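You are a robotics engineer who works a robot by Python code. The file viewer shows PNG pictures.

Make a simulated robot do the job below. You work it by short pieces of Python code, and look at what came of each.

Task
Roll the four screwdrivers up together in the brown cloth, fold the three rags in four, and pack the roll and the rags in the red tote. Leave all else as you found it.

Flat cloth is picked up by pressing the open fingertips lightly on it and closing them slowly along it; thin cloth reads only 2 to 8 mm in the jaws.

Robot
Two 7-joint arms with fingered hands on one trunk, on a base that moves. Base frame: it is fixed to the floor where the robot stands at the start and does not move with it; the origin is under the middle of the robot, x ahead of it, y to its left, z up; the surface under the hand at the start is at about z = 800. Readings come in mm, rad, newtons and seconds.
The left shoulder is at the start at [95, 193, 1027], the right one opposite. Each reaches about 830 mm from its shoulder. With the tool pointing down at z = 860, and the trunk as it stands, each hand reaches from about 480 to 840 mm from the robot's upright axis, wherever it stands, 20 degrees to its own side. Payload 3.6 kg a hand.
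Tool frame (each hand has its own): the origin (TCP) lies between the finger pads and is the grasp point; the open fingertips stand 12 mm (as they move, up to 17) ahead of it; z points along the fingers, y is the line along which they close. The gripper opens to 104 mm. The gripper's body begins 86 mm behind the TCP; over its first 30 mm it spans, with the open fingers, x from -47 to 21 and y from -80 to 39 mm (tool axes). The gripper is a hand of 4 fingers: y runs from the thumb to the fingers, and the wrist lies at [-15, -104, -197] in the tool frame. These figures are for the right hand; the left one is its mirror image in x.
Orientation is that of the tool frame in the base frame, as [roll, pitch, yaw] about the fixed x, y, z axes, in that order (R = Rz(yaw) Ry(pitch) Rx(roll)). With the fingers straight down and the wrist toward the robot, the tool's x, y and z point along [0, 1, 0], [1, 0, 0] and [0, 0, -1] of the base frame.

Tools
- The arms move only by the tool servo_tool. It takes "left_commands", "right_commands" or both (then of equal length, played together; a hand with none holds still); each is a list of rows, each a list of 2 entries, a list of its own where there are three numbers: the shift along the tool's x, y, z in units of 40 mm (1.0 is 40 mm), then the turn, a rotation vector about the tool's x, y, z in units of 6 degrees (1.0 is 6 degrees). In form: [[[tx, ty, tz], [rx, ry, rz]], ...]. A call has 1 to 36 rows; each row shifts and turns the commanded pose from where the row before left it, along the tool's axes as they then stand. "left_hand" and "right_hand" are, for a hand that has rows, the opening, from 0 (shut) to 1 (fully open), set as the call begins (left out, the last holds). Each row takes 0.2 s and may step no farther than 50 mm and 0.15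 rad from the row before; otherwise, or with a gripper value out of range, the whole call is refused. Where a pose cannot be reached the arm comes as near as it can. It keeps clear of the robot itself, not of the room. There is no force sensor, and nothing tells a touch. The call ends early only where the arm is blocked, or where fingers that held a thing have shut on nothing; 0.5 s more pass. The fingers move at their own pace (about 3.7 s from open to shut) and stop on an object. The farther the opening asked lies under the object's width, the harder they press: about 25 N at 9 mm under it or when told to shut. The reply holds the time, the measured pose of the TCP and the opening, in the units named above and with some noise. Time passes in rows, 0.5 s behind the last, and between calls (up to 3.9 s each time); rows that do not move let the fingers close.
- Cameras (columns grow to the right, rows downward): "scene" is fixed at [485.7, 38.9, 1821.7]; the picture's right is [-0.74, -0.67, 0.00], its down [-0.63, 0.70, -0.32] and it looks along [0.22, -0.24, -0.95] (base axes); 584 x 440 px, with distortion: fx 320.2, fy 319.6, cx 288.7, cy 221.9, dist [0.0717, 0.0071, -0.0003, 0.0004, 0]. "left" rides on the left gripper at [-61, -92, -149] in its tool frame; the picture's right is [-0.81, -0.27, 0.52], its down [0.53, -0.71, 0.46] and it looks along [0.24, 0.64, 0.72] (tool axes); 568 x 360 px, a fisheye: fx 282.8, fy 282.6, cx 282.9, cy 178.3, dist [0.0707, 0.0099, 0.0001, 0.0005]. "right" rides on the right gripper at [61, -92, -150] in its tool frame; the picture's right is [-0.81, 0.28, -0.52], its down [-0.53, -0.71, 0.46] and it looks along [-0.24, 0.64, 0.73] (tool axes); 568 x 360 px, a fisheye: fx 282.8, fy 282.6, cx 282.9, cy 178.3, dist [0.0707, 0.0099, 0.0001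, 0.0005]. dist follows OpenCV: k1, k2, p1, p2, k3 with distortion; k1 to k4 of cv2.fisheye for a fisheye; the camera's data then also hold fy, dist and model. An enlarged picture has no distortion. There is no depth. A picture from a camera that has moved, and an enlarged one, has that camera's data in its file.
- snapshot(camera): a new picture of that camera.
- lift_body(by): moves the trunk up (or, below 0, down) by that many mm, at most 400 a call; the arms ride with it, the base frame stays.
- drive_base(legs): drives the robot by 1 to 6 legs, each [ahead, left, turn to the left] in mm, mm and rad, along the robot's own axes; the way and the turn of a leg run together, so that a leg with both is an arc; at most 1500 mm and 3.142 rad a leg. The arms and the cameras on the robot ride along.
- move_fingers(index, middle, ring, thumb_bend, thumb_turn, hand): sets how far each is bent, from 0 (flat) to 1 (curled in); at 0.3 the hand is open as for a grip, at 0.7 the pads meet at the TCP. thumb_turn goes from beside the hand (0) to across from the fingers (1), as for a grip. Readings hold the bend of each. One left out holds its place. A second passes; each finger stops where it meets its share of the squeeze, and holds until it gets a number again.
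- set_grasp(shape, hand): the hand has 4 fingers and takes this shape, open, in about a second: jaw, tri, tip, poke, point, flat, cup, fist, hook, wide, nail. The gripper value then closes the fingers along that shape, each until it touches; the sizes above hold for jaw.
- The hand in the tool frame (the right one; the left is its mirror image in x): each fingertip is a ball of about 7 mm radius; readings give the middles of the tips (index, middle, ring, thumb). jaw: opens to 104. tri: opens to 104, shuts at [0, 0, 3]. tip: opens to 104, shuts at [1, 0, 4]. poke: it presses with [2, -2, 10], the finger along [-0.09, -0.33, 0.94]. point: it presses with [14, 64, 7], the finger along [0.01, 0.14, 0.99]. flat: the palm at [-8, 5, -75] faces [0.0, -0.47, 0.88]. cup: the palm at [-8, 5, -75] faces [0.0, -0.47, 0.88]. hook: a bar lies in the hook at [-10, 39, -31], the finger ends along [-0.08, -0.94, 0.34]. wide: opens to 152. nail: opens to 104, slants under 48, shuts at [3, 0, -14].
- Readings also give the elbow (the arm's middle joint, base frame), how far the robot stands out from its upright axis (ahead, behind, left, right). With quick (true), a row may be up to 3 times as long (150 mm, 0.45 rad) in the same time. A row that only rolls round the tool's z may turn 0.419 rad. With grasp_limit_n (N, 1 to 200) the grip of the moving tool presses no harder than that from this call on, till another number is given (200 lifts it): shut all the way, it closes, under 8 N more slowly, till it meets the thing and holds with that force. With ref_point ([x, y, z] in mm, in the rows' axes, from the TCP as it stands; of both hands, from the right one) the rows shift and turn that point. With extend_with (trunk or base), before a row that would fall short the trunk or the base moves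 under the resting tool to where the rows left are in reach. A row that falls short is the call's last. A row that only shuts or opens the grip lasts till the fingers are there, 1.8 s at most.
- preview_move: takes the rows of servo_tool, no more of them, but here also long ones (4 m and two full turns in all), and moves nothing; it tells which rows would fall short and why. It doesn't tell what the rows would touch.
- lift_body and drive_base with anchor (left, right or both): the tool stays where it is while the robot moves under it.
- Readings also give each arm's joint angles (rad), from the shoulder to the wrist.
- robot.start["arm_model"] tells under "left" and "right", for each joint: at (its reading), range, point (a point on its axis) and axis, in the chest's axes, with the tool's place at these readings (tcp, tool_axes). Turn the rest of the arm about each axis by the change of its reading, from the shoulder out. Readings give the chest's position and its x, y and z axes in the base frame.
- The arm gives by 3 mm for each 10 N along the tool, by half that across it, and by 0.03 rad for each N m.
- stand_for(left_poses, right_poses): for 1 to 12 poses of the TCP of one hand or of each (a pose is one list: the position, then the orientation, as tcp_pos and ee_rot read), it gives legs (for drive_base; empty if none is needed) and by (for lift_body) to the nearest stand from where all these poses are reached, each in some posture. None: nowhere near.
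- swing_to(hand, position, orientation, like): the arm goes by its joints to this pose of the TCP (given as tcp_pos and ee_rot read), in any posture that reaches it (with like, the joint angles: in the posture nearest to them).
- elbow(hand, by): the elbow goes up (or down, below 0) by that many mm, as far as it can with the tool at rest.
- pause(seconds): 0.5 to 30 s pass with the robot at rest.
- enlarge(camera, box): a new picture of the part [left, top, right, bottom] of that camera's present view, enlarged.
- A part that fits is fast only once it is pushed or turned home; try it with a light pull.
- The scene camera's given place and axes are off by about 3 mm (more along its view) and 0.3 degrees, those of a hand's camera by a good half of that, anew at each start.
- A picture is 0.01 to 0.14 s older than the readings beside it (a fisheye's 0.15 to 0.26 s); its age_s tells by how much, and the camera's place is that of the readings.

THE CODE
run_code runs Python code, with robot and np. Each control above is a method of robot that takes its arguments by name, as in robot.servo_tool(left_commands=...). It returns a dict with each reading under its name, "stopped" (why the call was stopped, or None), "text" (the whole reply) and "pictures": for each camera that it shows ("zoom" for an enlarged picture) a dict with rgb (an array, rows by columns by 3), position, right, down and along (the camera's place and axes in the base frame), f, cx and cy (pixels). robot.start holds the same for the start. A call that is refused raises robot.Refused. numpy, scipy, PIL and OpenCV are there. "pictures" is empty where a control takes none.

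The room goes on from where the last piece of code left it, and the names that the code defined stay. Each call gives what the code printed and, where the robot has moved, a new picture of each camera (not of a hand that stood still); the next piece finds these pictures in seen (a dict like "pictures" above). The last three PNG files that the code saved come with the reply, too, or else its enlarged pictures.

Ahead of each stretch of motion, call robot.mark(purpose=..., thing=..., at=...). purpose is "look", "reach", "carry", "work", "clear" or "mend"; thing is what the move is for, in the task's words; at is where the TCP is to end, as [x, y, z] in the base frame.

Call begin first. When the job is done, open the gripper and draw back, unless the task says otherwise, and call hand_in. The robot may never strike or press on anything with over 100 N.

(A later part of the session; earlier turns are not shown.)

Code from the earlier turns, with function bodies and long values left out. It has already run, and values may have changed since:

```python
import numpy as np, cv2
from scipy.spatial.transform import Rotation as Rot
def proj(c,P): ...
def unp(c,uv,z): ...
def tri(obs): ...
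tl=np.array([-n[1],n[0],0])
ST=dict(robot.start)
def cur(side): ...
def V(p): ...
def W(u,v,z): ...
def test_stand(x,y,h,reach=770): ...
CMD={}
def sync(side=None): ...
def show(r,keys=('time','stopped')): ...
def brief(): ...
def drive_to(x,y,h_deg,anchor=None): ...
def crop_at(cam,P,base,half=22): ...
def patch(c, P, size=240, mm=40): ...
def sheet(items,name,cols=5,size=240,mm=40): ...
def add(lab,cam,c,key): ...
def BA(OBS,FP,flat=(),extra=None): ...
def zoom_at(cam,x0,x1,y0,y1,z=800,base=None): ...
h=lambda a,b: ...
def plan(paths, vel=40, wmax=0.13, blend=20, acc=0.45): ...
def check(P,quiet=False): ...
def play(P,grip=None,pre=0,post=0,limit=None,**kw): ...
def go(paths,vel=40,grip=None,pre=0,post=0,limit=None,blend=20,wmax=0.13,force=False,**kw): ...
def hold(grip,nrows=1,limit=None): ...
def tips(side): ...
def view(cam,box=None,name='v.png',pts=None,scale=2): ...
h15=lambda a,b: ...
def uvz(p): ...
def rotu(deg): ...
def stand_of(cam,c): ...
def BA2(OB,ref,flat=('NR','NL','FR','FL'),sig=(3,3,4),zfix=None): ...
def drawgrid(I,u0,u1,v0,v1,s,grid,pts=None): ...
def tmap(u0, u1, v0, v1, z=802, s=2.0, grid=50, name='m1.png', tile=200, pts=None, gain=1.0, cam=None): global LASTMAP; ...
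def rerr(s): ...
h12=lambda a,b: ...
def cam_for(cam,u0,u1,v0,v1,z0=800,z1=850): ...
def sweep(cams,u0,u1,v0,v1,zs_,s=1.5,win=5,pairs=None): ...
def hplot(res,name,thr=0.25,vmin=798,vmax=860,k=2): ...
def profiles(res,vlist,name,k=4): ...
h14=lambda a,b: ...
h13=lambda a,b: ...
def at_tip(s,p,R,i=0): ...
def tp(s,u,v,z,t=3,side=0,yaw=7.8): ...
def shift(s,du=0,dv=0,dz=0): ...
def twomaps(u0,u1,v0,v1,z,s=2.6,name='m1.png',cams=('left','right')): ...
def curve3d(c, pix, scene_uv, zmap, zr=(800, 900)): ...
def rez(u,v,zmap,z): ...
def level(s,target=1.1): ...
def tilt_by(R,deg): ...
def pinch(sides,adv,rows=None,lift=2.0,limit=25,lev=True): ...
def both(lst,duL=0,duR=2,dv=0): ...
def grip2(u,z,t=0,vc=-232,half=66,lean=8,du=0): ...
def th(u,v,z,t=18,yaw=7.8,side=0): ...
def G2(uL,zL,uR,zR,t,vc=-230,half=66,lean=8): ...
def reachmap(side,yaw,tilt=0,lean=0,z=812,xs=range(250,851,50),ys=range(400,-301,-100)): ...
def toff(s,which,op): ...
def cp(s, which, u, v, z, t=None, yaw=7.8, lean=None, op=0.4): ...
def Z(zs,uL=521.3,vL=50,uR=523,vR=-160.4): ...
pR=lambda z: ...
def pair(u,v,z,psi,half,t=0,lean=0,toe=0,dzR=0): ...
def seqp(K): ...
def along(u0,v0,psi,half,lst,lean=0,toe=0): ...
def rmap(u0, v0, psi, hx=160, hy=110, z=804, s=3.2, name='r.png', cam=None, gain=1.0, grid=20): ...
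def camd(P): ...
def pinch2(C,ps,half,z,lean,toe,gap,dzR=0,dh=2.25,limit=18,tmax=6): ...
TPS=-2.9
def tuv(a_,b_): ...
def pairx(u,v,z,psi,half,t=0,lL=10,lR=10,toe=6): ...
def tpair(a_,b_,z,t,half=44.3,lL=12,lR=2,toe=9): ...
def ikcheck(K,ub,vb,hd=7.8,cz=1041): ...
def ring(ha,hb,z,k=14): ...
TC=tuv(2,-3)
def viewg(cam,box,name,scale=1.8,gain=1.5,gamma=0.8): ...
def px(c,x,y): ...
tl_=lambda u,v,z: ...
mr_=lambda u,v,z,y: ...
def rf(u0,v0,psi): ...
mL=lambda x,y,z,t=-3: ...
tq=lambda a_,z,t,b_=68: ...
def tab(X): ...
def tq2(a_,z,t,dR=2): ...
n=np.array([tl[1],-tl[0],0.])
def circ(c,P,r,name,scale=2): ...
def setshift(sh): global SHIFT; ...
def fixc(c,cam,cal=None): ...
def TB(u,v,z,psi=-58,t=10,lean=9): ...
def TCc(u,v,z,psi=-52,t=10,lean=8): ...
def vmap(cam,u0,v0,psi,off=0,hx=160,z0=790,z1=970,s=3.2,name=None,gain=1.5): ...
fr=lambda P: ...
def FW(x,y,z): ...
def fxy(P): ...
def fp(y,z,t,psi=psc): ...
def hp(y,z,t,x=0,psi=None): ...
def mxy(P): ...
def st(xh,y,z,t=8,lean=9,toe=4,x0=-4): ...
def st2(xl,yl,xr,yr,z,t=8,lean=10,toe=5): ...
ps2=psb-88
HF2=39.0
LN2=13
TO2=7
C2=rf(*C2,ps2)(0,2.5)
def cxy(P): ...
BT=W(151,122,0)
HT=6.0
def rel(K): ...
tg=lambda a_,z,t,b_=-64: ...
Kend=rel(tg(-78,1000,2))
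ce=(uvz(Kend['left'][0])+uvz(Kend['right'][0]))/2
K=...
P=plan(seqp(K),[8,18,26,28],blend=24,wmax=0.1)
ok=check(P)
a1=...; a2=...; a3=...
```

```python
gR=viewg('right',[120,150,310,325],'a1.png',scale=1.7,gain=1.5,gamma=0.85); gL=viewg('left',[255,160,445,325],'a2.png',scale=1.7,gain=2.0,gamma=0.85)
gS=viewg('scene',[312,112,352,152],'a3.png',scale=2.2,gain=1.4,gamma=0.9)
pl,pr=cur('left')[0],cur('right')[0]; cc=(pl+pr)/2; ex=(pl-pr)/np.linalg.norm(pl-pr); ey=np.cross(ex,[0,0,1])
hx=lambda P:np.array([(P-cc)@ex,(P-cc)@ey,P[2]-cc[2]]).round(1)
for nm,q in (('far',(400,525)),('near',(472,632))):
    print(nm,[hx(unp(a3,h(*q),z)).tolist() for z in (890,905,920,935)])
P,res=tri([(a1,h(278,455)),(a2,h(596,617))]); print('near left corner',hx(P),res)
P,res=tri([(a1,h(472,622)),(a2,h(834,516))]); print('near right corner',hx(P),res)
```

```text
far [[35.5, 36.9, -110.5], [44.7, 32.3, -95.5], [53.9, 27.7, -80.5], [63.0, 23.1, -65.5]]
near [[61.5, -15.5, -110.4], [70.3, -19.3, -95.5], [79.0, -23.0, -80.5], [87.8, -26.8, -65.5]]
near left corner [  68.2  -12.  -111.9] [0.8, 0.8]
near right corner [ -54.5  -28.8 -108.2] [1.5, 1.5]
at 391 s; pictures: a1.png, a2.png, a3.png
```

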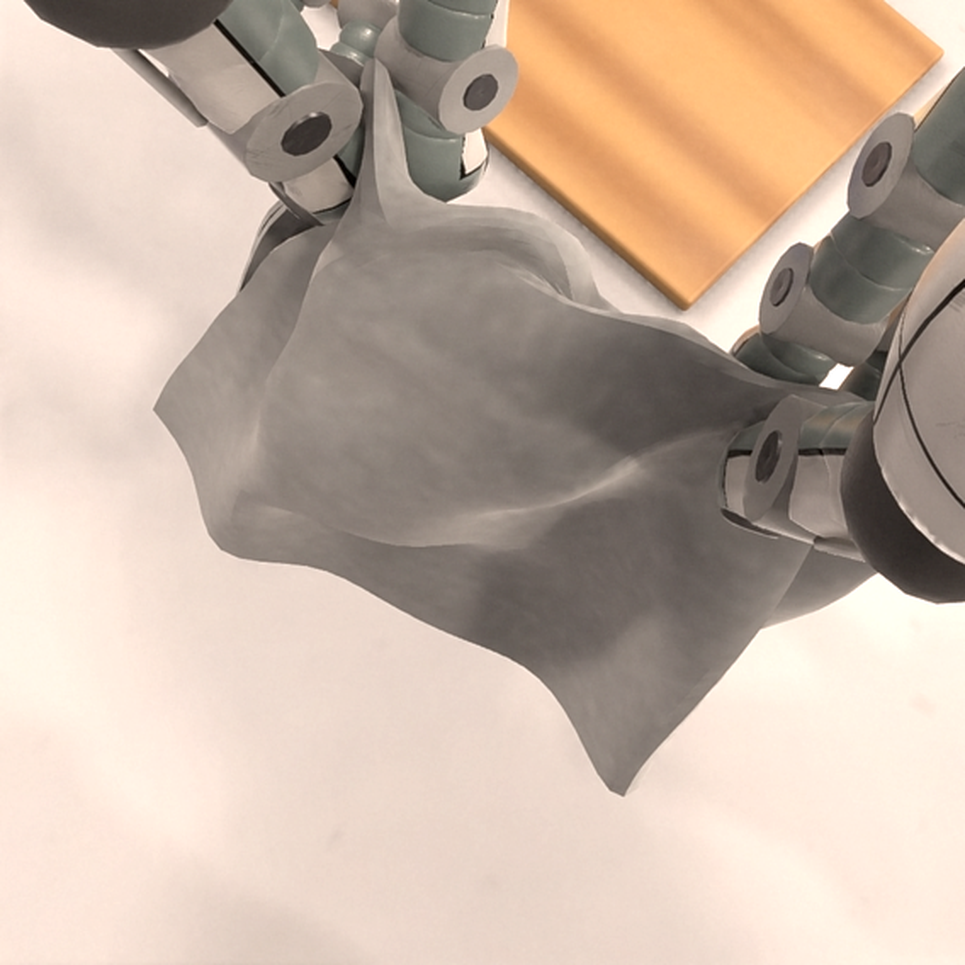

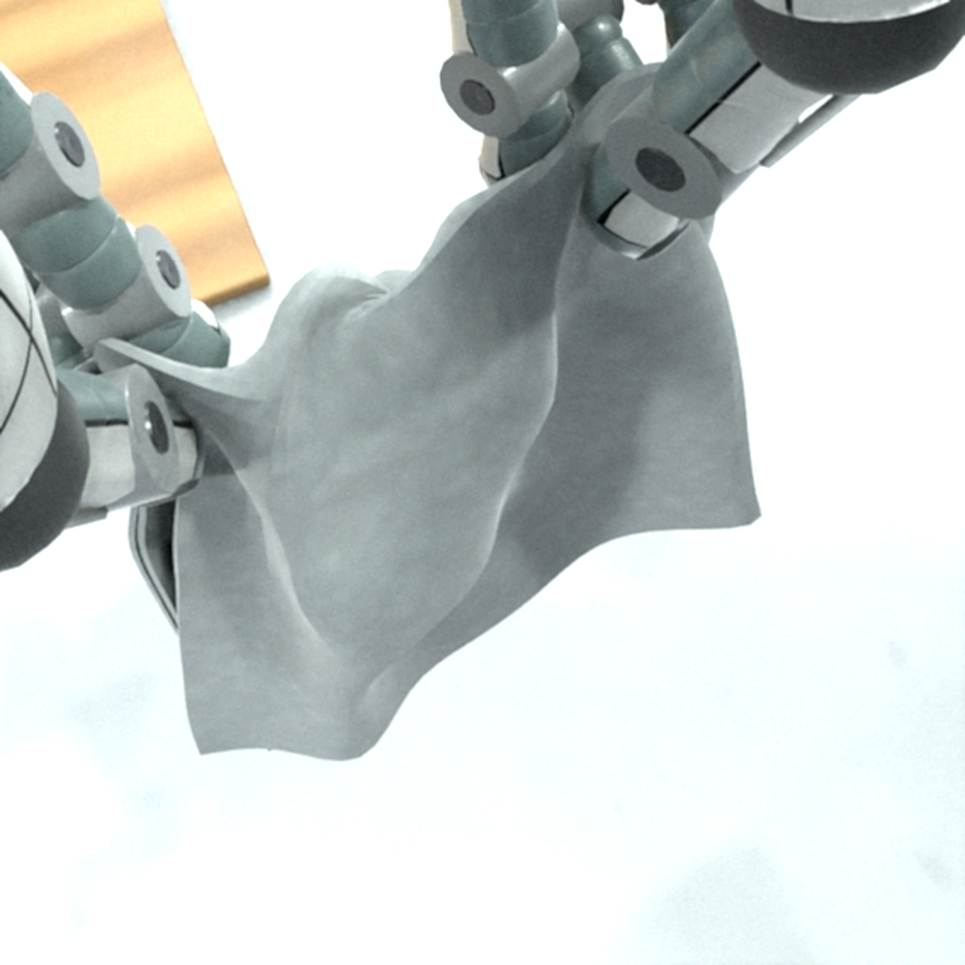

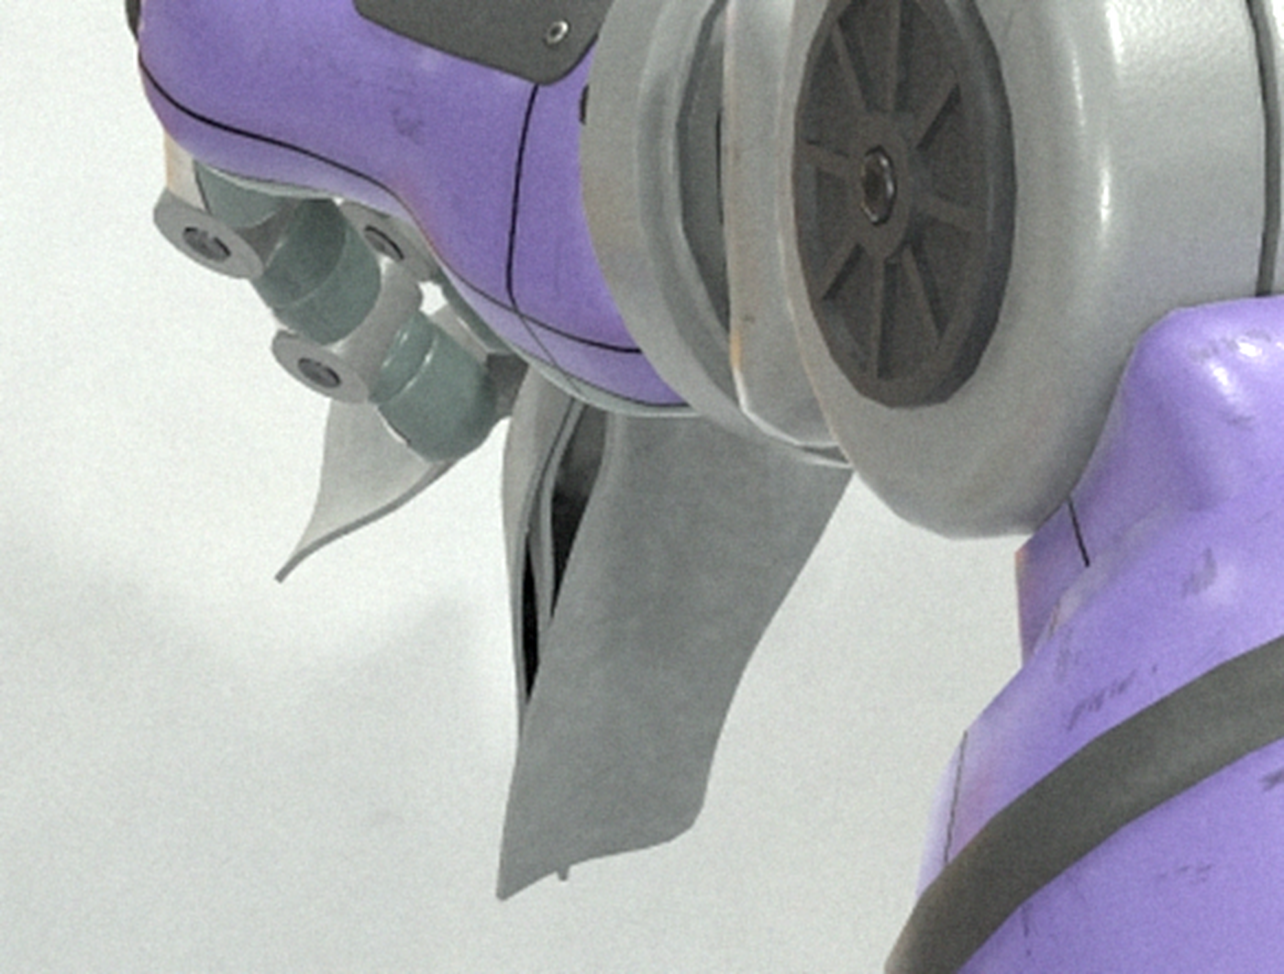

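```python
r=drive_to(BT[0],BT[1],HT); SHIFT=np.zeros(3); brief()
bx,by,bh=ST['robot x, y, heading']; print(uvz(np.array([bx,by,0])),np.degrees(bh))
for s in('left','right'): print(s,tab(cur(s)[0]))
a1=view('right',name='a1.png',pts=ring(147,163,875)); a2=view('left',name='a2.png',pts=ring(147,163,875)); a3=view('scene',[30,225,220,405],name='a3.png',pts=np.r_[tips('left'),tips('right')],scale=2.2)
```

```text
leg [[ 9.83590e+01  7.83373e+02 -4.20000e-02]]
stopped: None wall 37.0
left p [ 816.6  257.5 1000.6] uv 844.0 144.3 err [0. 0. 0.] rot 0.0 gap 0.0 q [2.667, 0.51, -1.841, 1.288, 1.756, -0.946, 0.738] el [466.0, 484.0, 1149.0]
right p [ 821.7  180.  1000.1] uv 838.5 66.8 err [0. 0. 0.] rot 0.0 gap 0.0 q [2.386, 0.353, -1.323, 1.248, 1.251, -1.33, 0.834] el [556.0, -104.0, 1089.0]
t 398.3 base [138.2, 128.7, 0.093] chest [219.9, 140.5, 1040.5]
[154.4 108.8   0. ] 5.328507494716656
left [ -69.9  -40.7 1000.6]
right [ -71.4 -118.4 1000.1]
at 399 s; pictures: scene, right, left, a1.png, a2.png, a3.png
```

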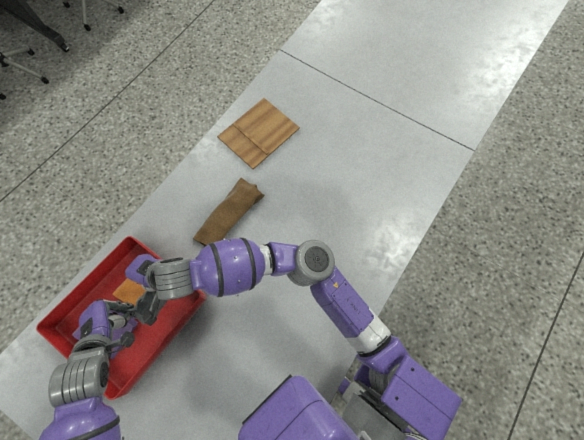

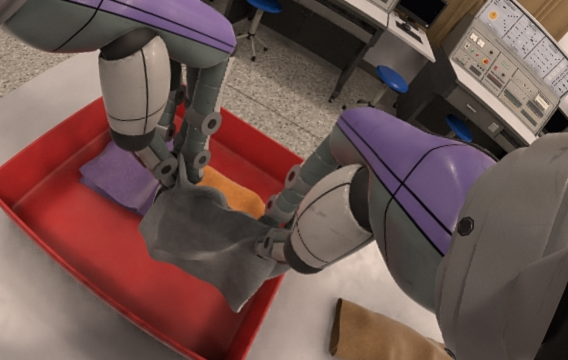

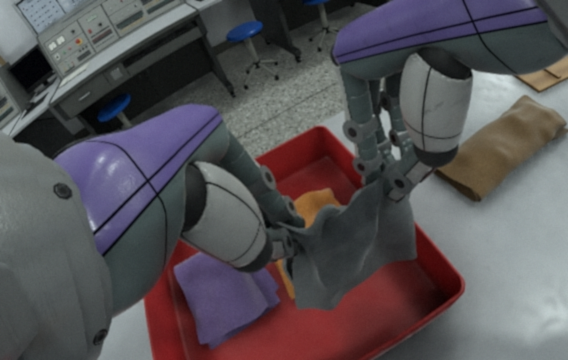

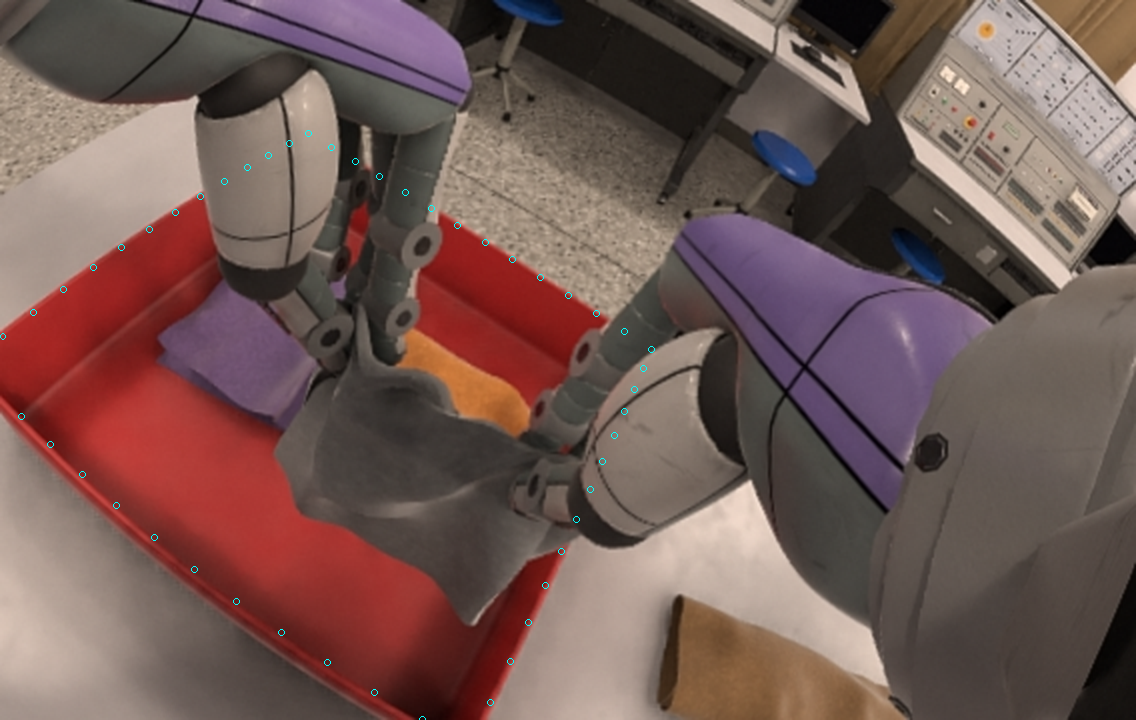

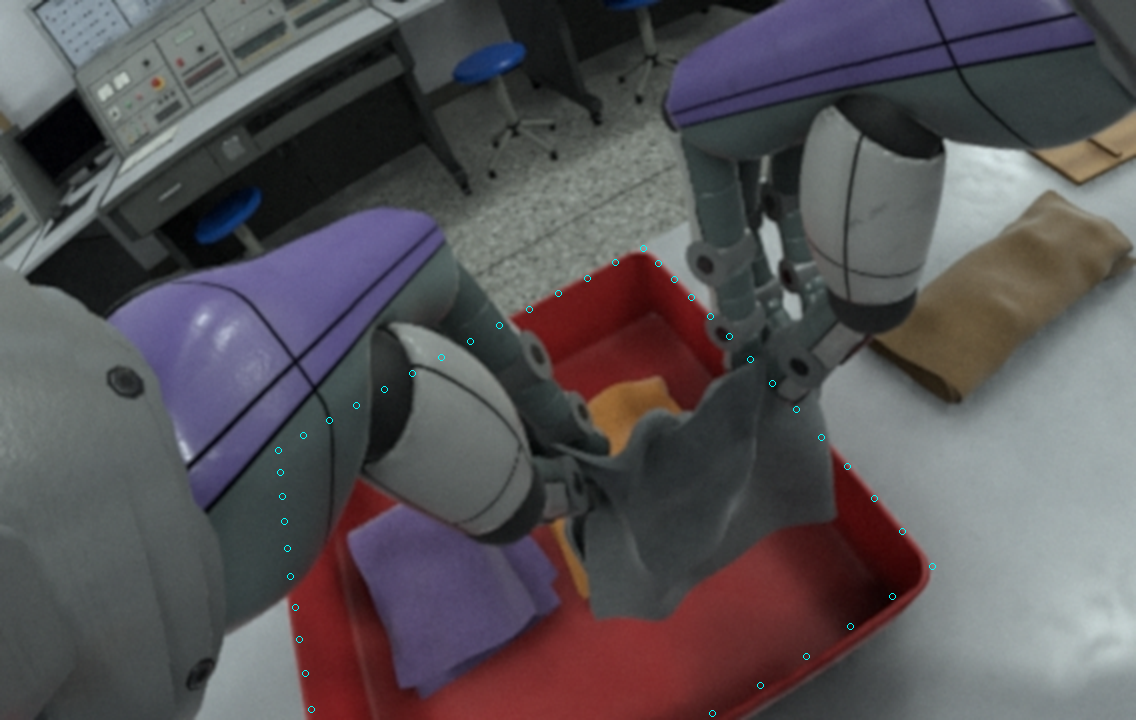

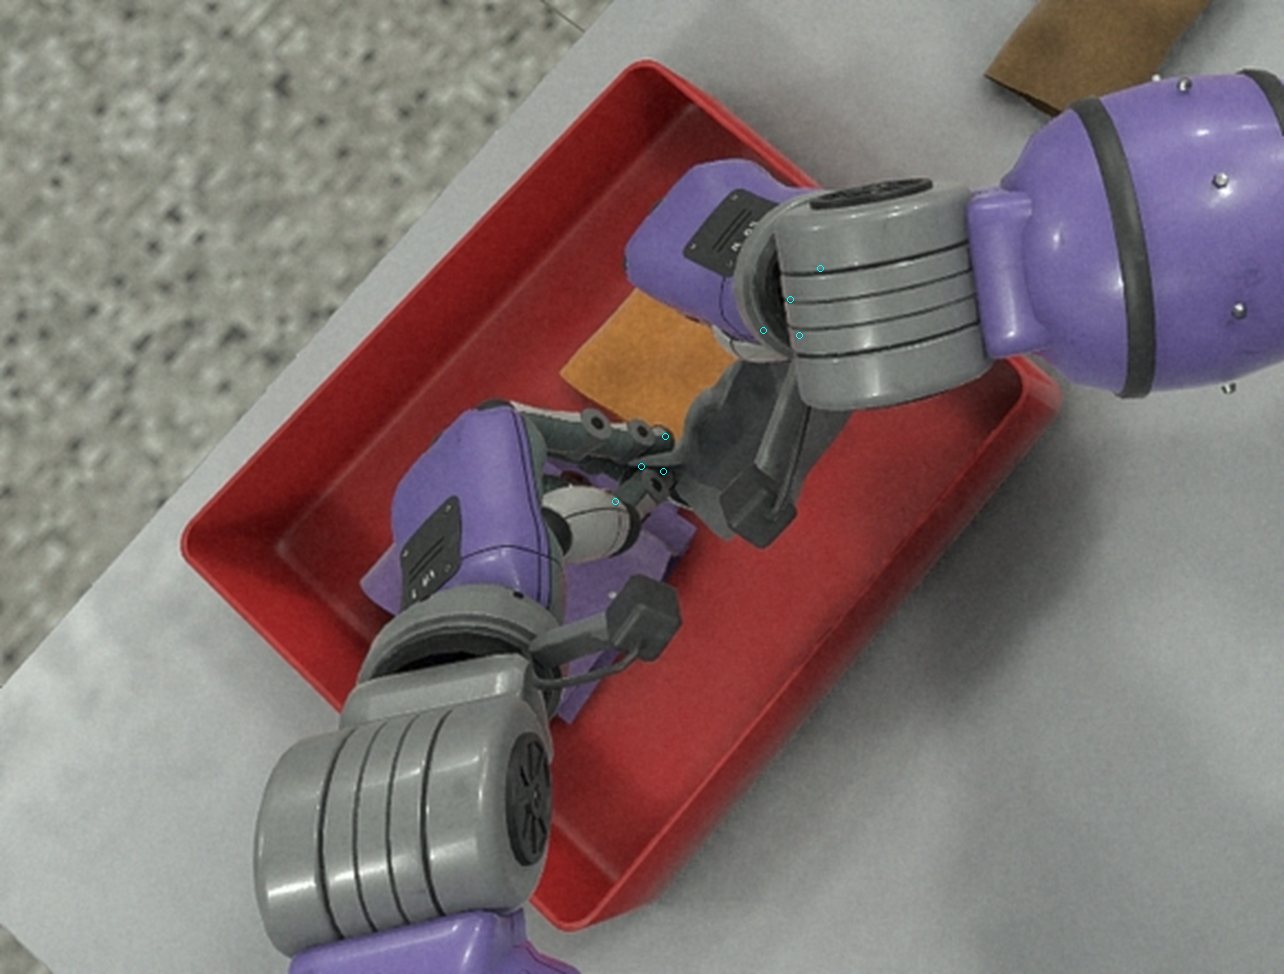

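```python
BG=-66
K=[tg(-94,955,0,BG),tg(-98,915,0,BG),tg(-48,909,1,BG),tg(-10,896,3,BG),tg(25,873,7,BG),tg(52,850,12,BG),tg(64,841,15,BG)]
P=plan(seqp(K),[30,22,18,18,18,16,10],blend=14); ok=check(P); print(camd(P))
if ok:
    r=play(P); brief()
    a1=view('right',name='a1.png'); a2=view('left',name='a2.png'); a3=view('scene',[70,235,210,365],name='a3.png',scale=2)
```

```text
16 rows: every row is in reach
[51, 51, 51, 51, 51, 51, 52, 52, 53, 54, 55, 56, 58, 59, 60, 61]
left p [948.1 282.5 840.7] uv 977.7 151.2 err [-0.7 -0.6 -0.3] rot 0.24 gap 0.0 q [2.196, 0.265, -1.731, 0.654, 1.754, -0.52, 0.26] el [521.1, 415.0, 1021.0]
right p [955.1 204.5 841.3] uv 974.0 73.0 err [-0.4  0.1  0.3] rot 0.13 gap 0.0 q [2.1, 0.052, -1.358, 0.562, 1.086, -0.693, 0.513] el [563.0, -10.0, 1001.0]
t 403.1 base [138.1, 128.4, 0.093] chest [219.7, 140.0, 1040.6]
at 403 s; pictures: scene, right, left, a1.png, a2.png, a3.png
```

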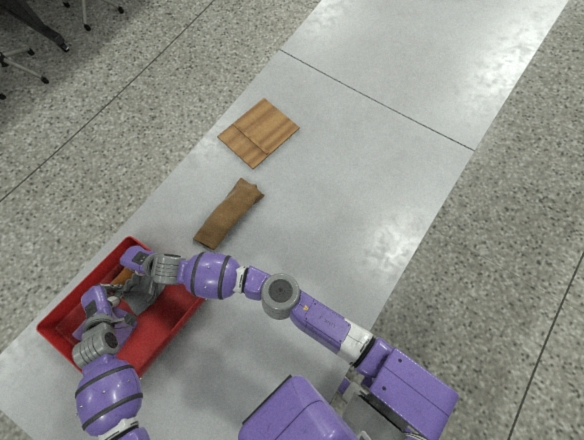

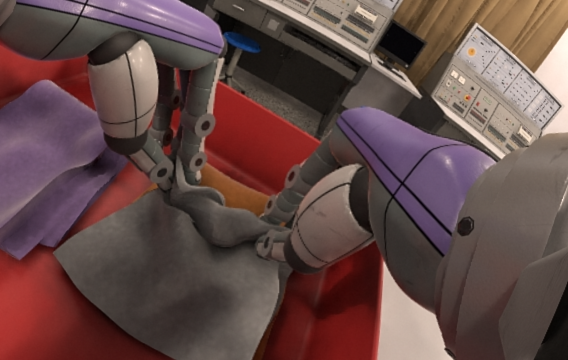

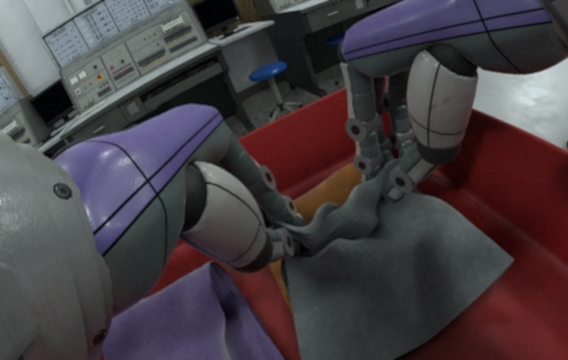

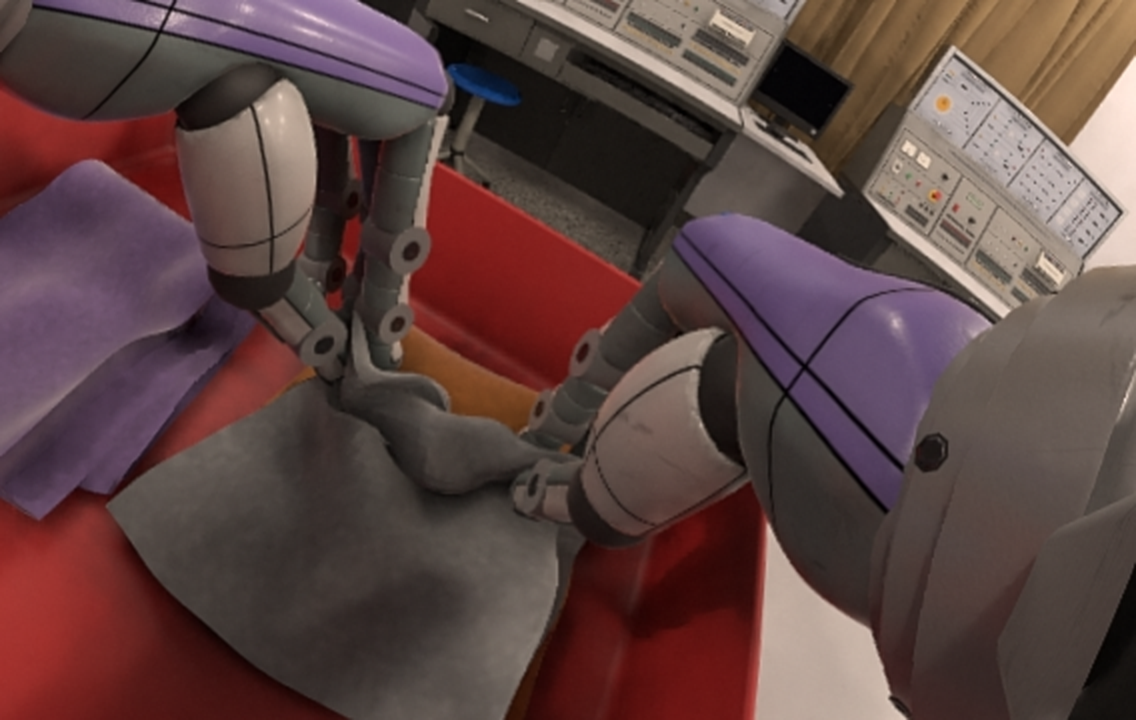

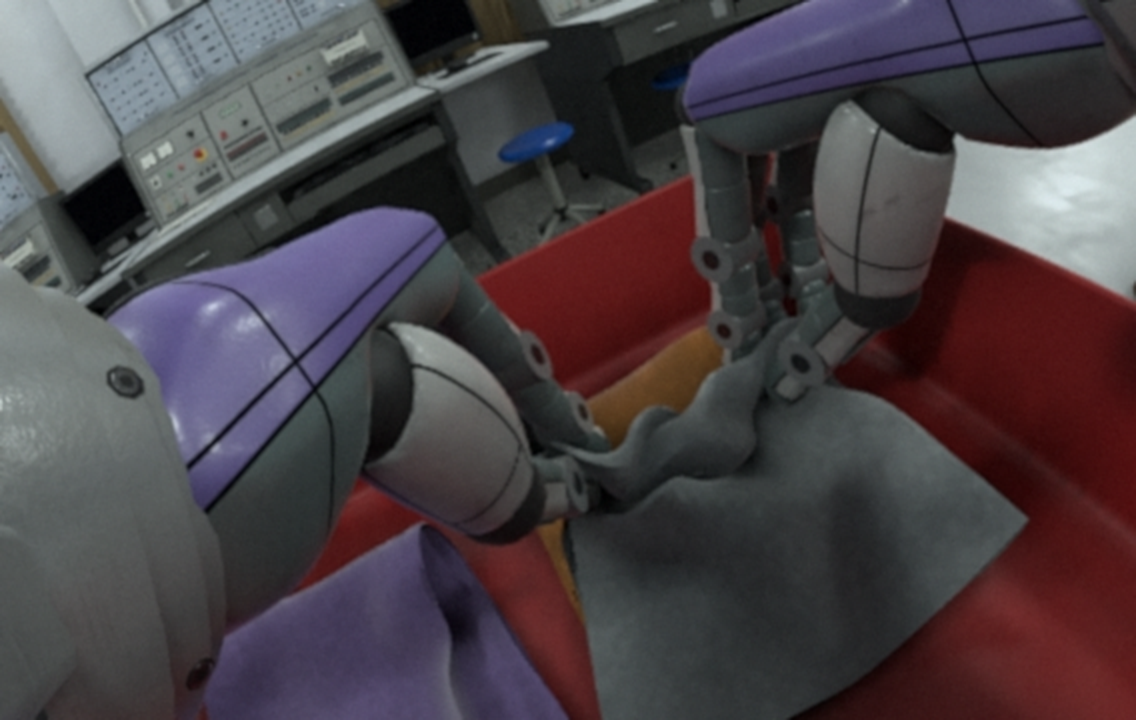

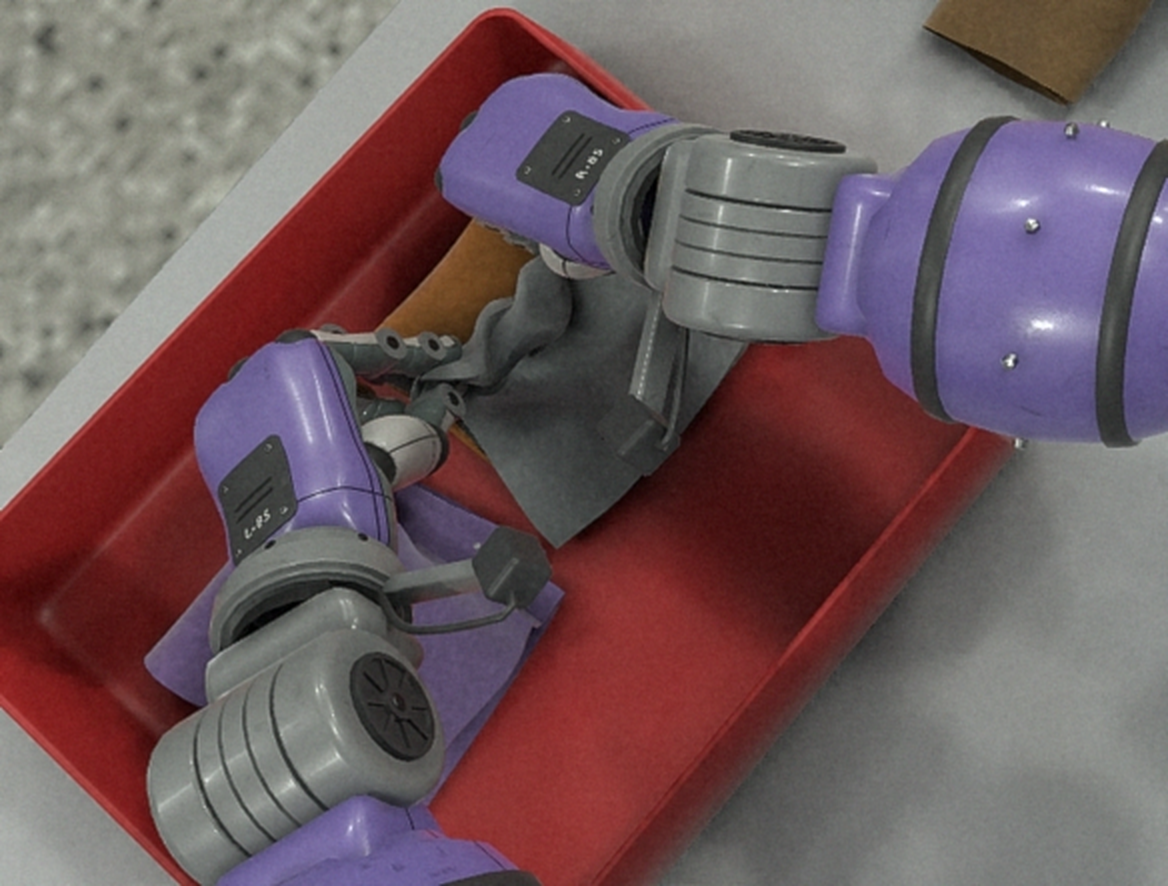

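```python
K=[tg(66,840,16,BG),tg(70,839,17,BG),tg(77,838,19,BG),tg(84,837,21,BG),tg(90,837,23,BG),tg(94,838,24,BG),tg(96,842,25,BG),tg(92,856,24,BG),tg(80,880,21,BG),tg(58,905,16,BG),tg(32,925,12,BG),tg(12,938,9,BG),tg(4,942,8,BG)]
P=seqp(K); ok=check(P); print(camd(P))
robot.mark(purpose='clear',thing='grey rag',at=[float(x) for x in K[-1]['right'][0]])
if ok:
    r=play(P,grip={'left':0.3,'right':0.3}); brief()
    a1=view('right',name='a1.png'); a2=view('left',name='a2.png'); a3=view('scene',[70,235,210,365],name='a3.png',scale=2)
```

```text
13 rows: every row is in reach
[62, 63, 64, 65, 66, 67, 67, 67, 65, 62, 60, 57, 57]
left p [888.2 277.4 942.1] uv 917.6 154.3 err [-0.8 -0.6  0.1] rot 0.35 gap 30.4 q [2.48, 0.426, -1.829, 1.031, 1.719, -0.759, 0.571] el [495.0, 462.0, 1101.0]
right p [894.9 198.4 942.3] uv 913.5 75.1 err [-0.8 -0.8  0.3] rot 0.35 gap 31.3 q [2.274, 0.22, -1.356, 0.956, 1.143, -1.068, 0.7] el [565.0, -62.0, 1055.0]
t 406.2 base [138.1, 128.4, 0.093] chest [219.9, 139.9, 1040.1]
at 406 s; pictures: scene, right, left, a1.png, a2.png, a3.png
```

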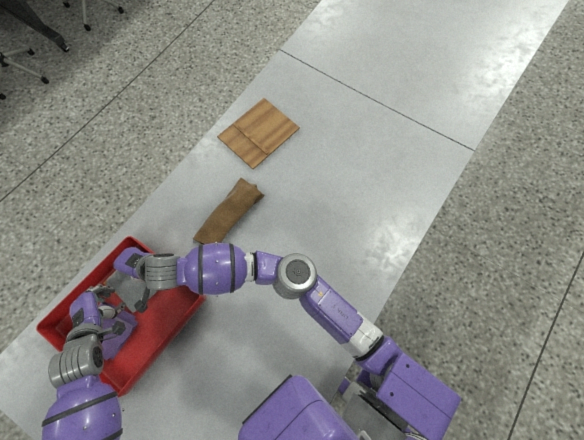

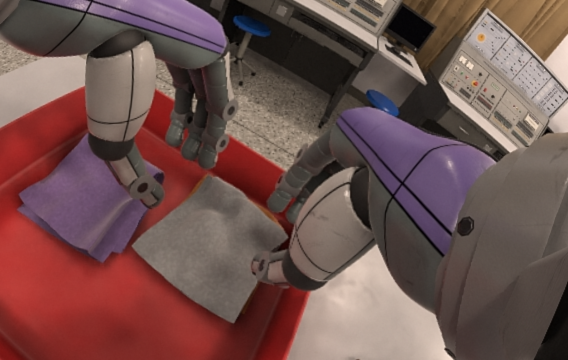

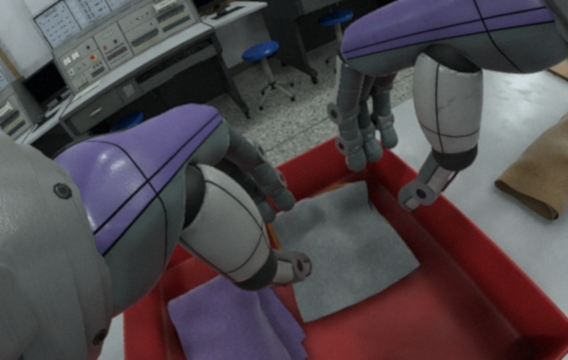

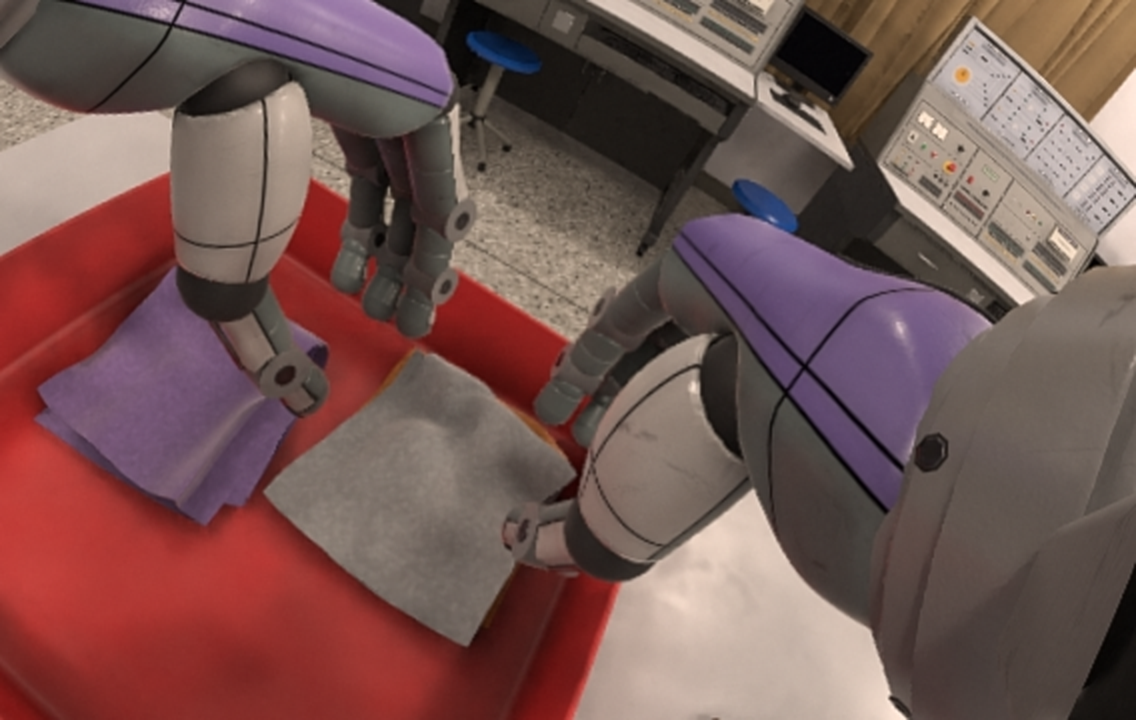

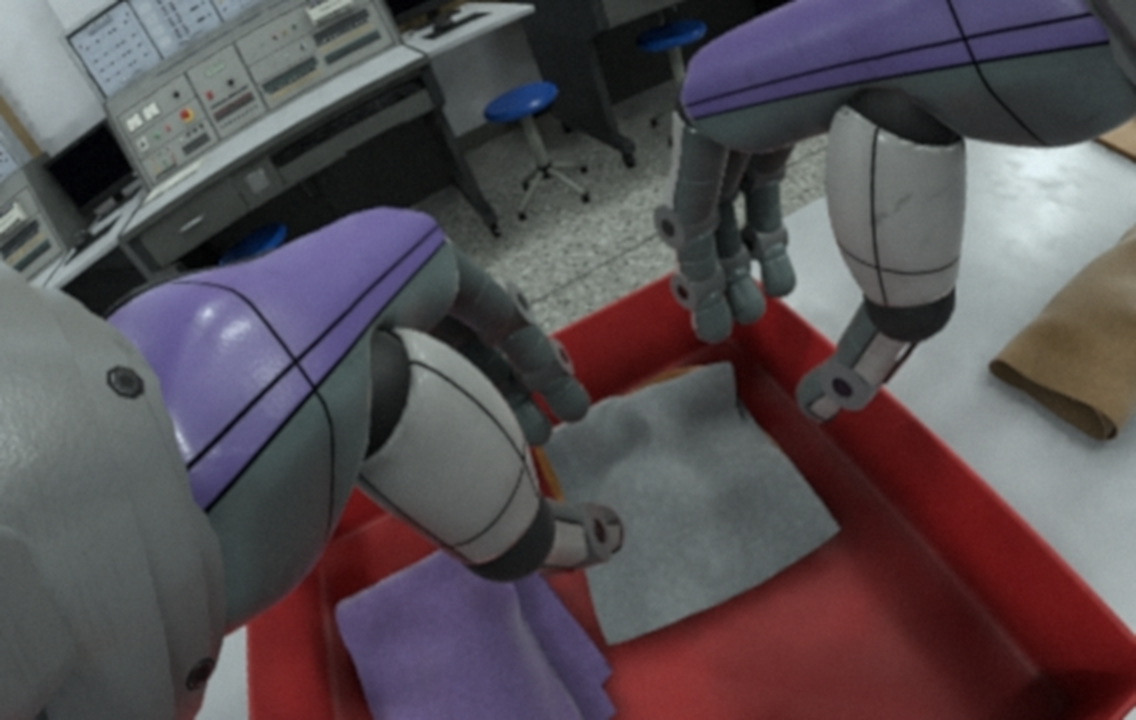

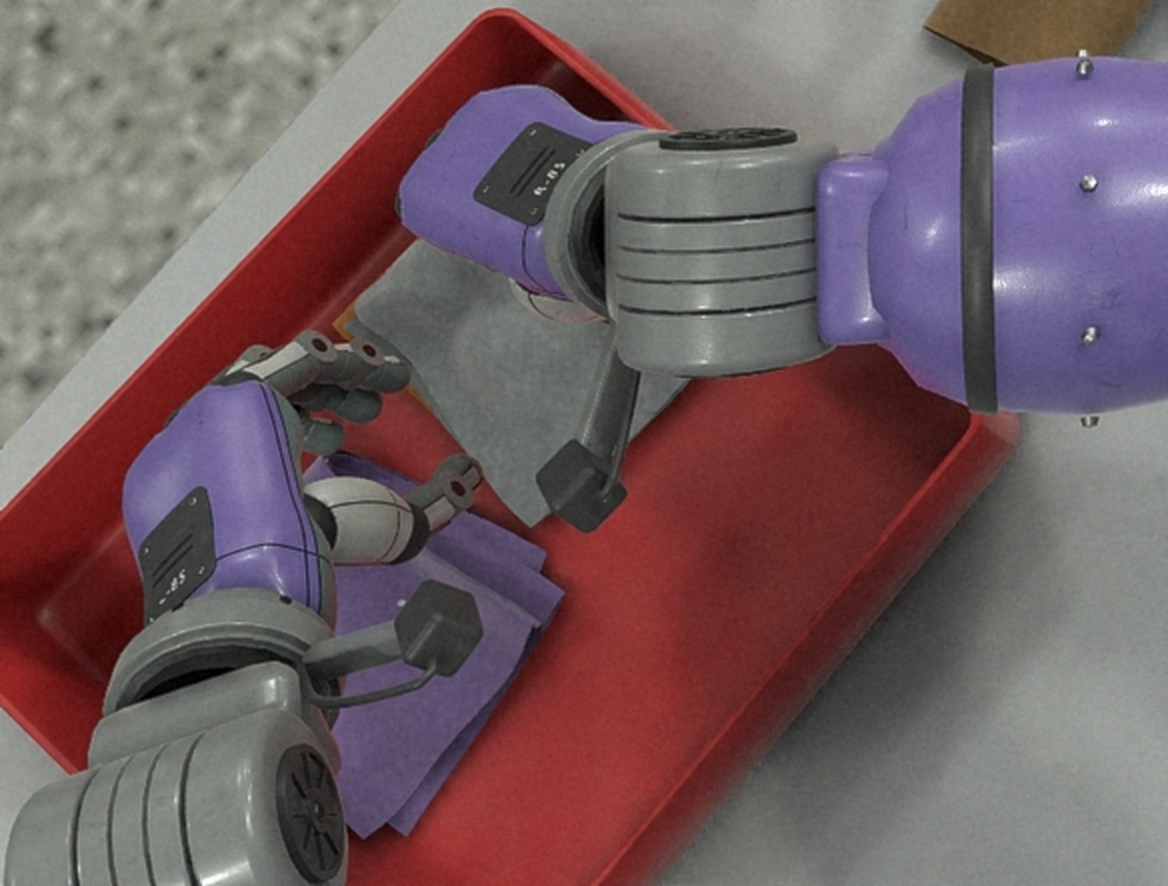

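```python
gR=viewg('right',[115,160,305,335],'a1.png',scale=1.8,gain=1.4,gamma=0.85); gL=viewg('left',[255,165,435,335],'a2.png',scale=1.8,gain=2.0,gamma=0.85)
for nm,o in {'near left':[(a1,h(265,492)),(a2,h(610,645)),(a3,h(532,527))],'near right':[(a1,h(468,645)),(a2,h(838,530))],'far right':[(a1,h(577,475)),(a2,h(732,364))],'far left':[(a1,h(418,350)),(a3,h(355,305))],'purple nr':[(a1,h(205,523)),(a3,h(565,594)),(a2,h(612,715))]}.items():
    P,res=tri(o); print(nm,tab(P),res)
```

```text
near left [ -5.4   3.  807.4] [1.4, 1.0, 2.3]
near right [ -15.6 -127.3  810. ] [0.0, 0.0]
far right [  95.1 -135.4  835.6] [0.1, 0.1]
far left [125.4 -14.3 819.4] [2.9, 2.9]
purple nr [-36.8  16.2 803.7] [1.1, 1.5, 1.1]
at 406 s; pictures: a1.png, a2.png
```

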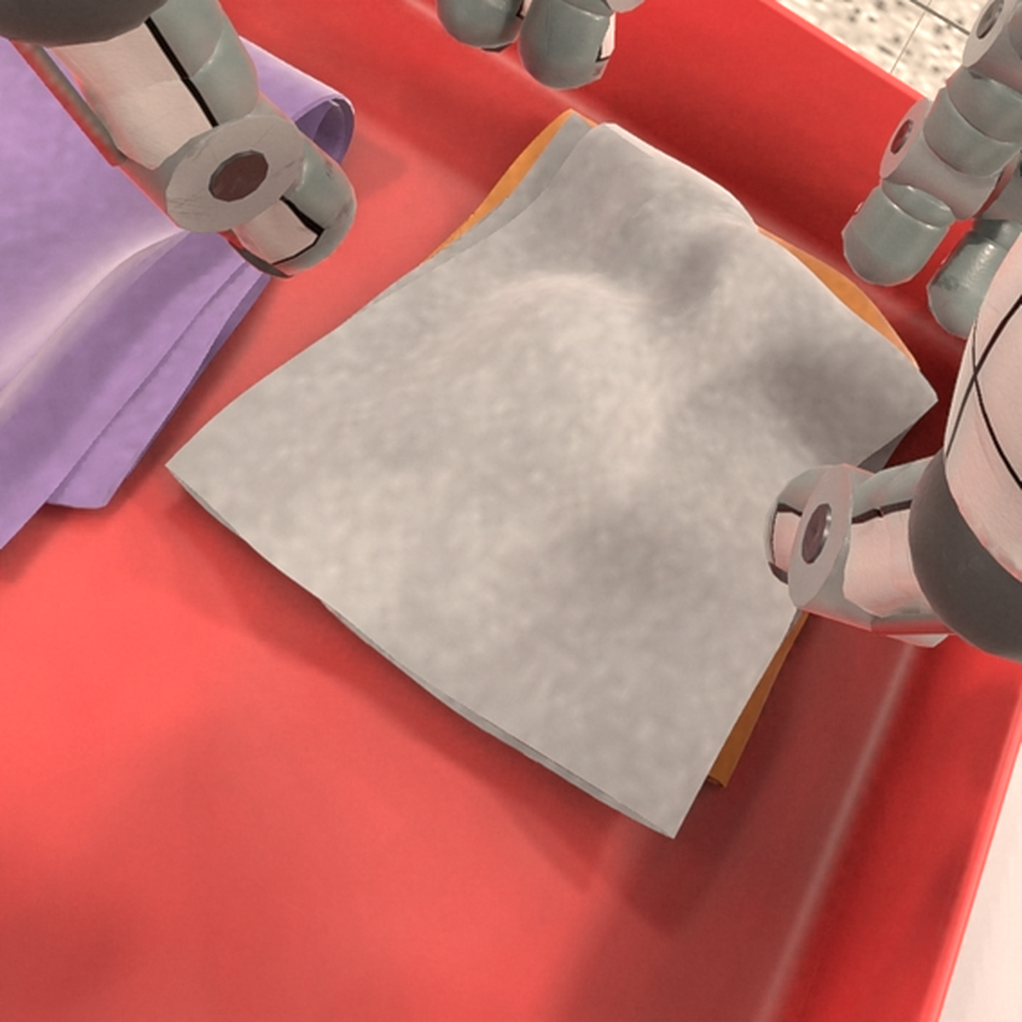

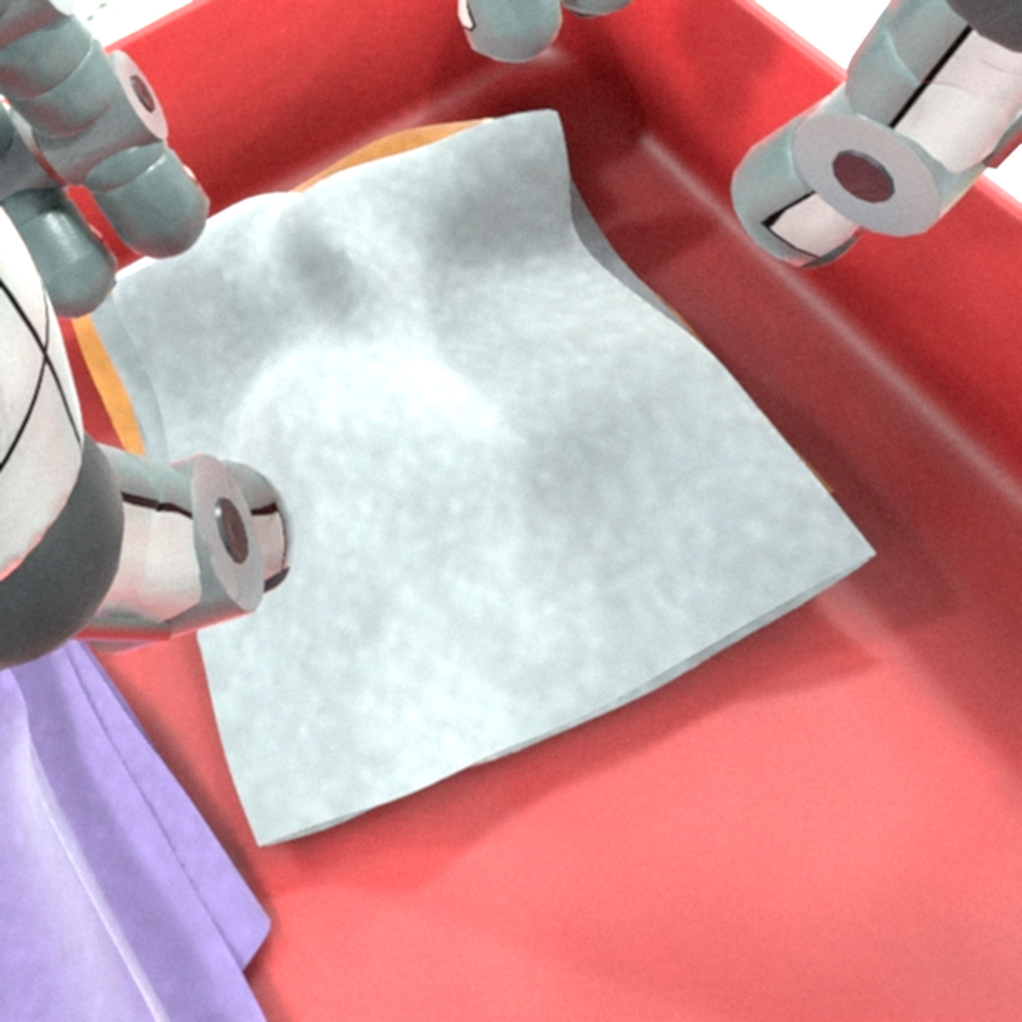

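```python
from scipy.ndimage import gaussian_filter as gf
def sweep(c1,c2,a0,a1_,b0,b1,zs,s=1.0,win=6):
    As=np.arange(a1_,a0,-1/s); Bs=np.arange(b1,b0,-1/s); Bb,Aa=np.meshgrid(Bs,As); r_=np.radians(TPS)
    Uu=TC[0]+Aa*np.cos(r_)-Bb*np.sin(r_); Vv=TC[1]+Aa*np.sin(r_)+Bb*np.cos(r_); S=[]
    g=[c['rgb'].astype(np.float32).mean(2) for c in(c1,c2)]
    for z in zs:
        Pw=Uu[...,None]*n+Vv[...,None]*tl+np.array([0,0,z]); im=[]
        for c,G in zip((c1,c2),g):
            uv=proj(c,Pw).astype(np.float32); I=cv2.remap(G,uv[...,0],uv[...,1],cv2.INTER_LINEAR); I=gf(I,0.9*s)-gf(I,4*s); im.append(I)
        S.append(gf(im[0]*im[1],win*s)/np.sqrt(gf(im[0]**2,win*s)*gf(im[1]**2,win*s)+1e-6))
    S=np.array(S); return As,Bs,np.array(zs)[S.argmax(0)],S.max(0)
As,Bs,Z,Q=sweep(gR,gL,-20,130,-140,10,np.arange(798,856,1.0))
print('b:   ',' '.join(f'{Bs[j]:5.0f}' for j in range(10,150,14)))
for i in range(8,150,12): print(f'{As[i]:5.0f}',' '.join(f'{Z[i,j]:5.0f}' if Q[i,j]>0.45 else '    .' for j in range(10,150,14)))
```

```text
b:        0   -14   -28   -42   -56   -70   -84   -98  -112  -126
  122     .   811   824     .   825   845   835     .   823   824
  110   804   809   824   798   826   848   845   837   834   832
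   98   808   808   811   806   831   836   848   844   837   836
   86     .     .   813   814   833   838   855   825   844   823
   74     .     .     .   821   829   834   823   821   818     .
   62     .     .     .   826   831   827   822   821     .     .
   50     .     .     .     .   830   828   822   820     .     .
   38   804     .     .     .   827   828   824   821     .   810
   26   807   807     .   817   821   822   822   818   815   815
   14   806   808   815   816   817   817   813   814   817   817
    2   802   806   812   812   811   811   809   809   817   818
  -10   799   806   815   814   813   812   809   812   812   817
at 406 s; pictures: none, as the robot has not moved
```

```python
tmap(780,970,-400,-50,z=815,s=3.2,grid=20,name='m1.png',gain=1.3)
```

```text
at 406 s; pictures: m1.png
```

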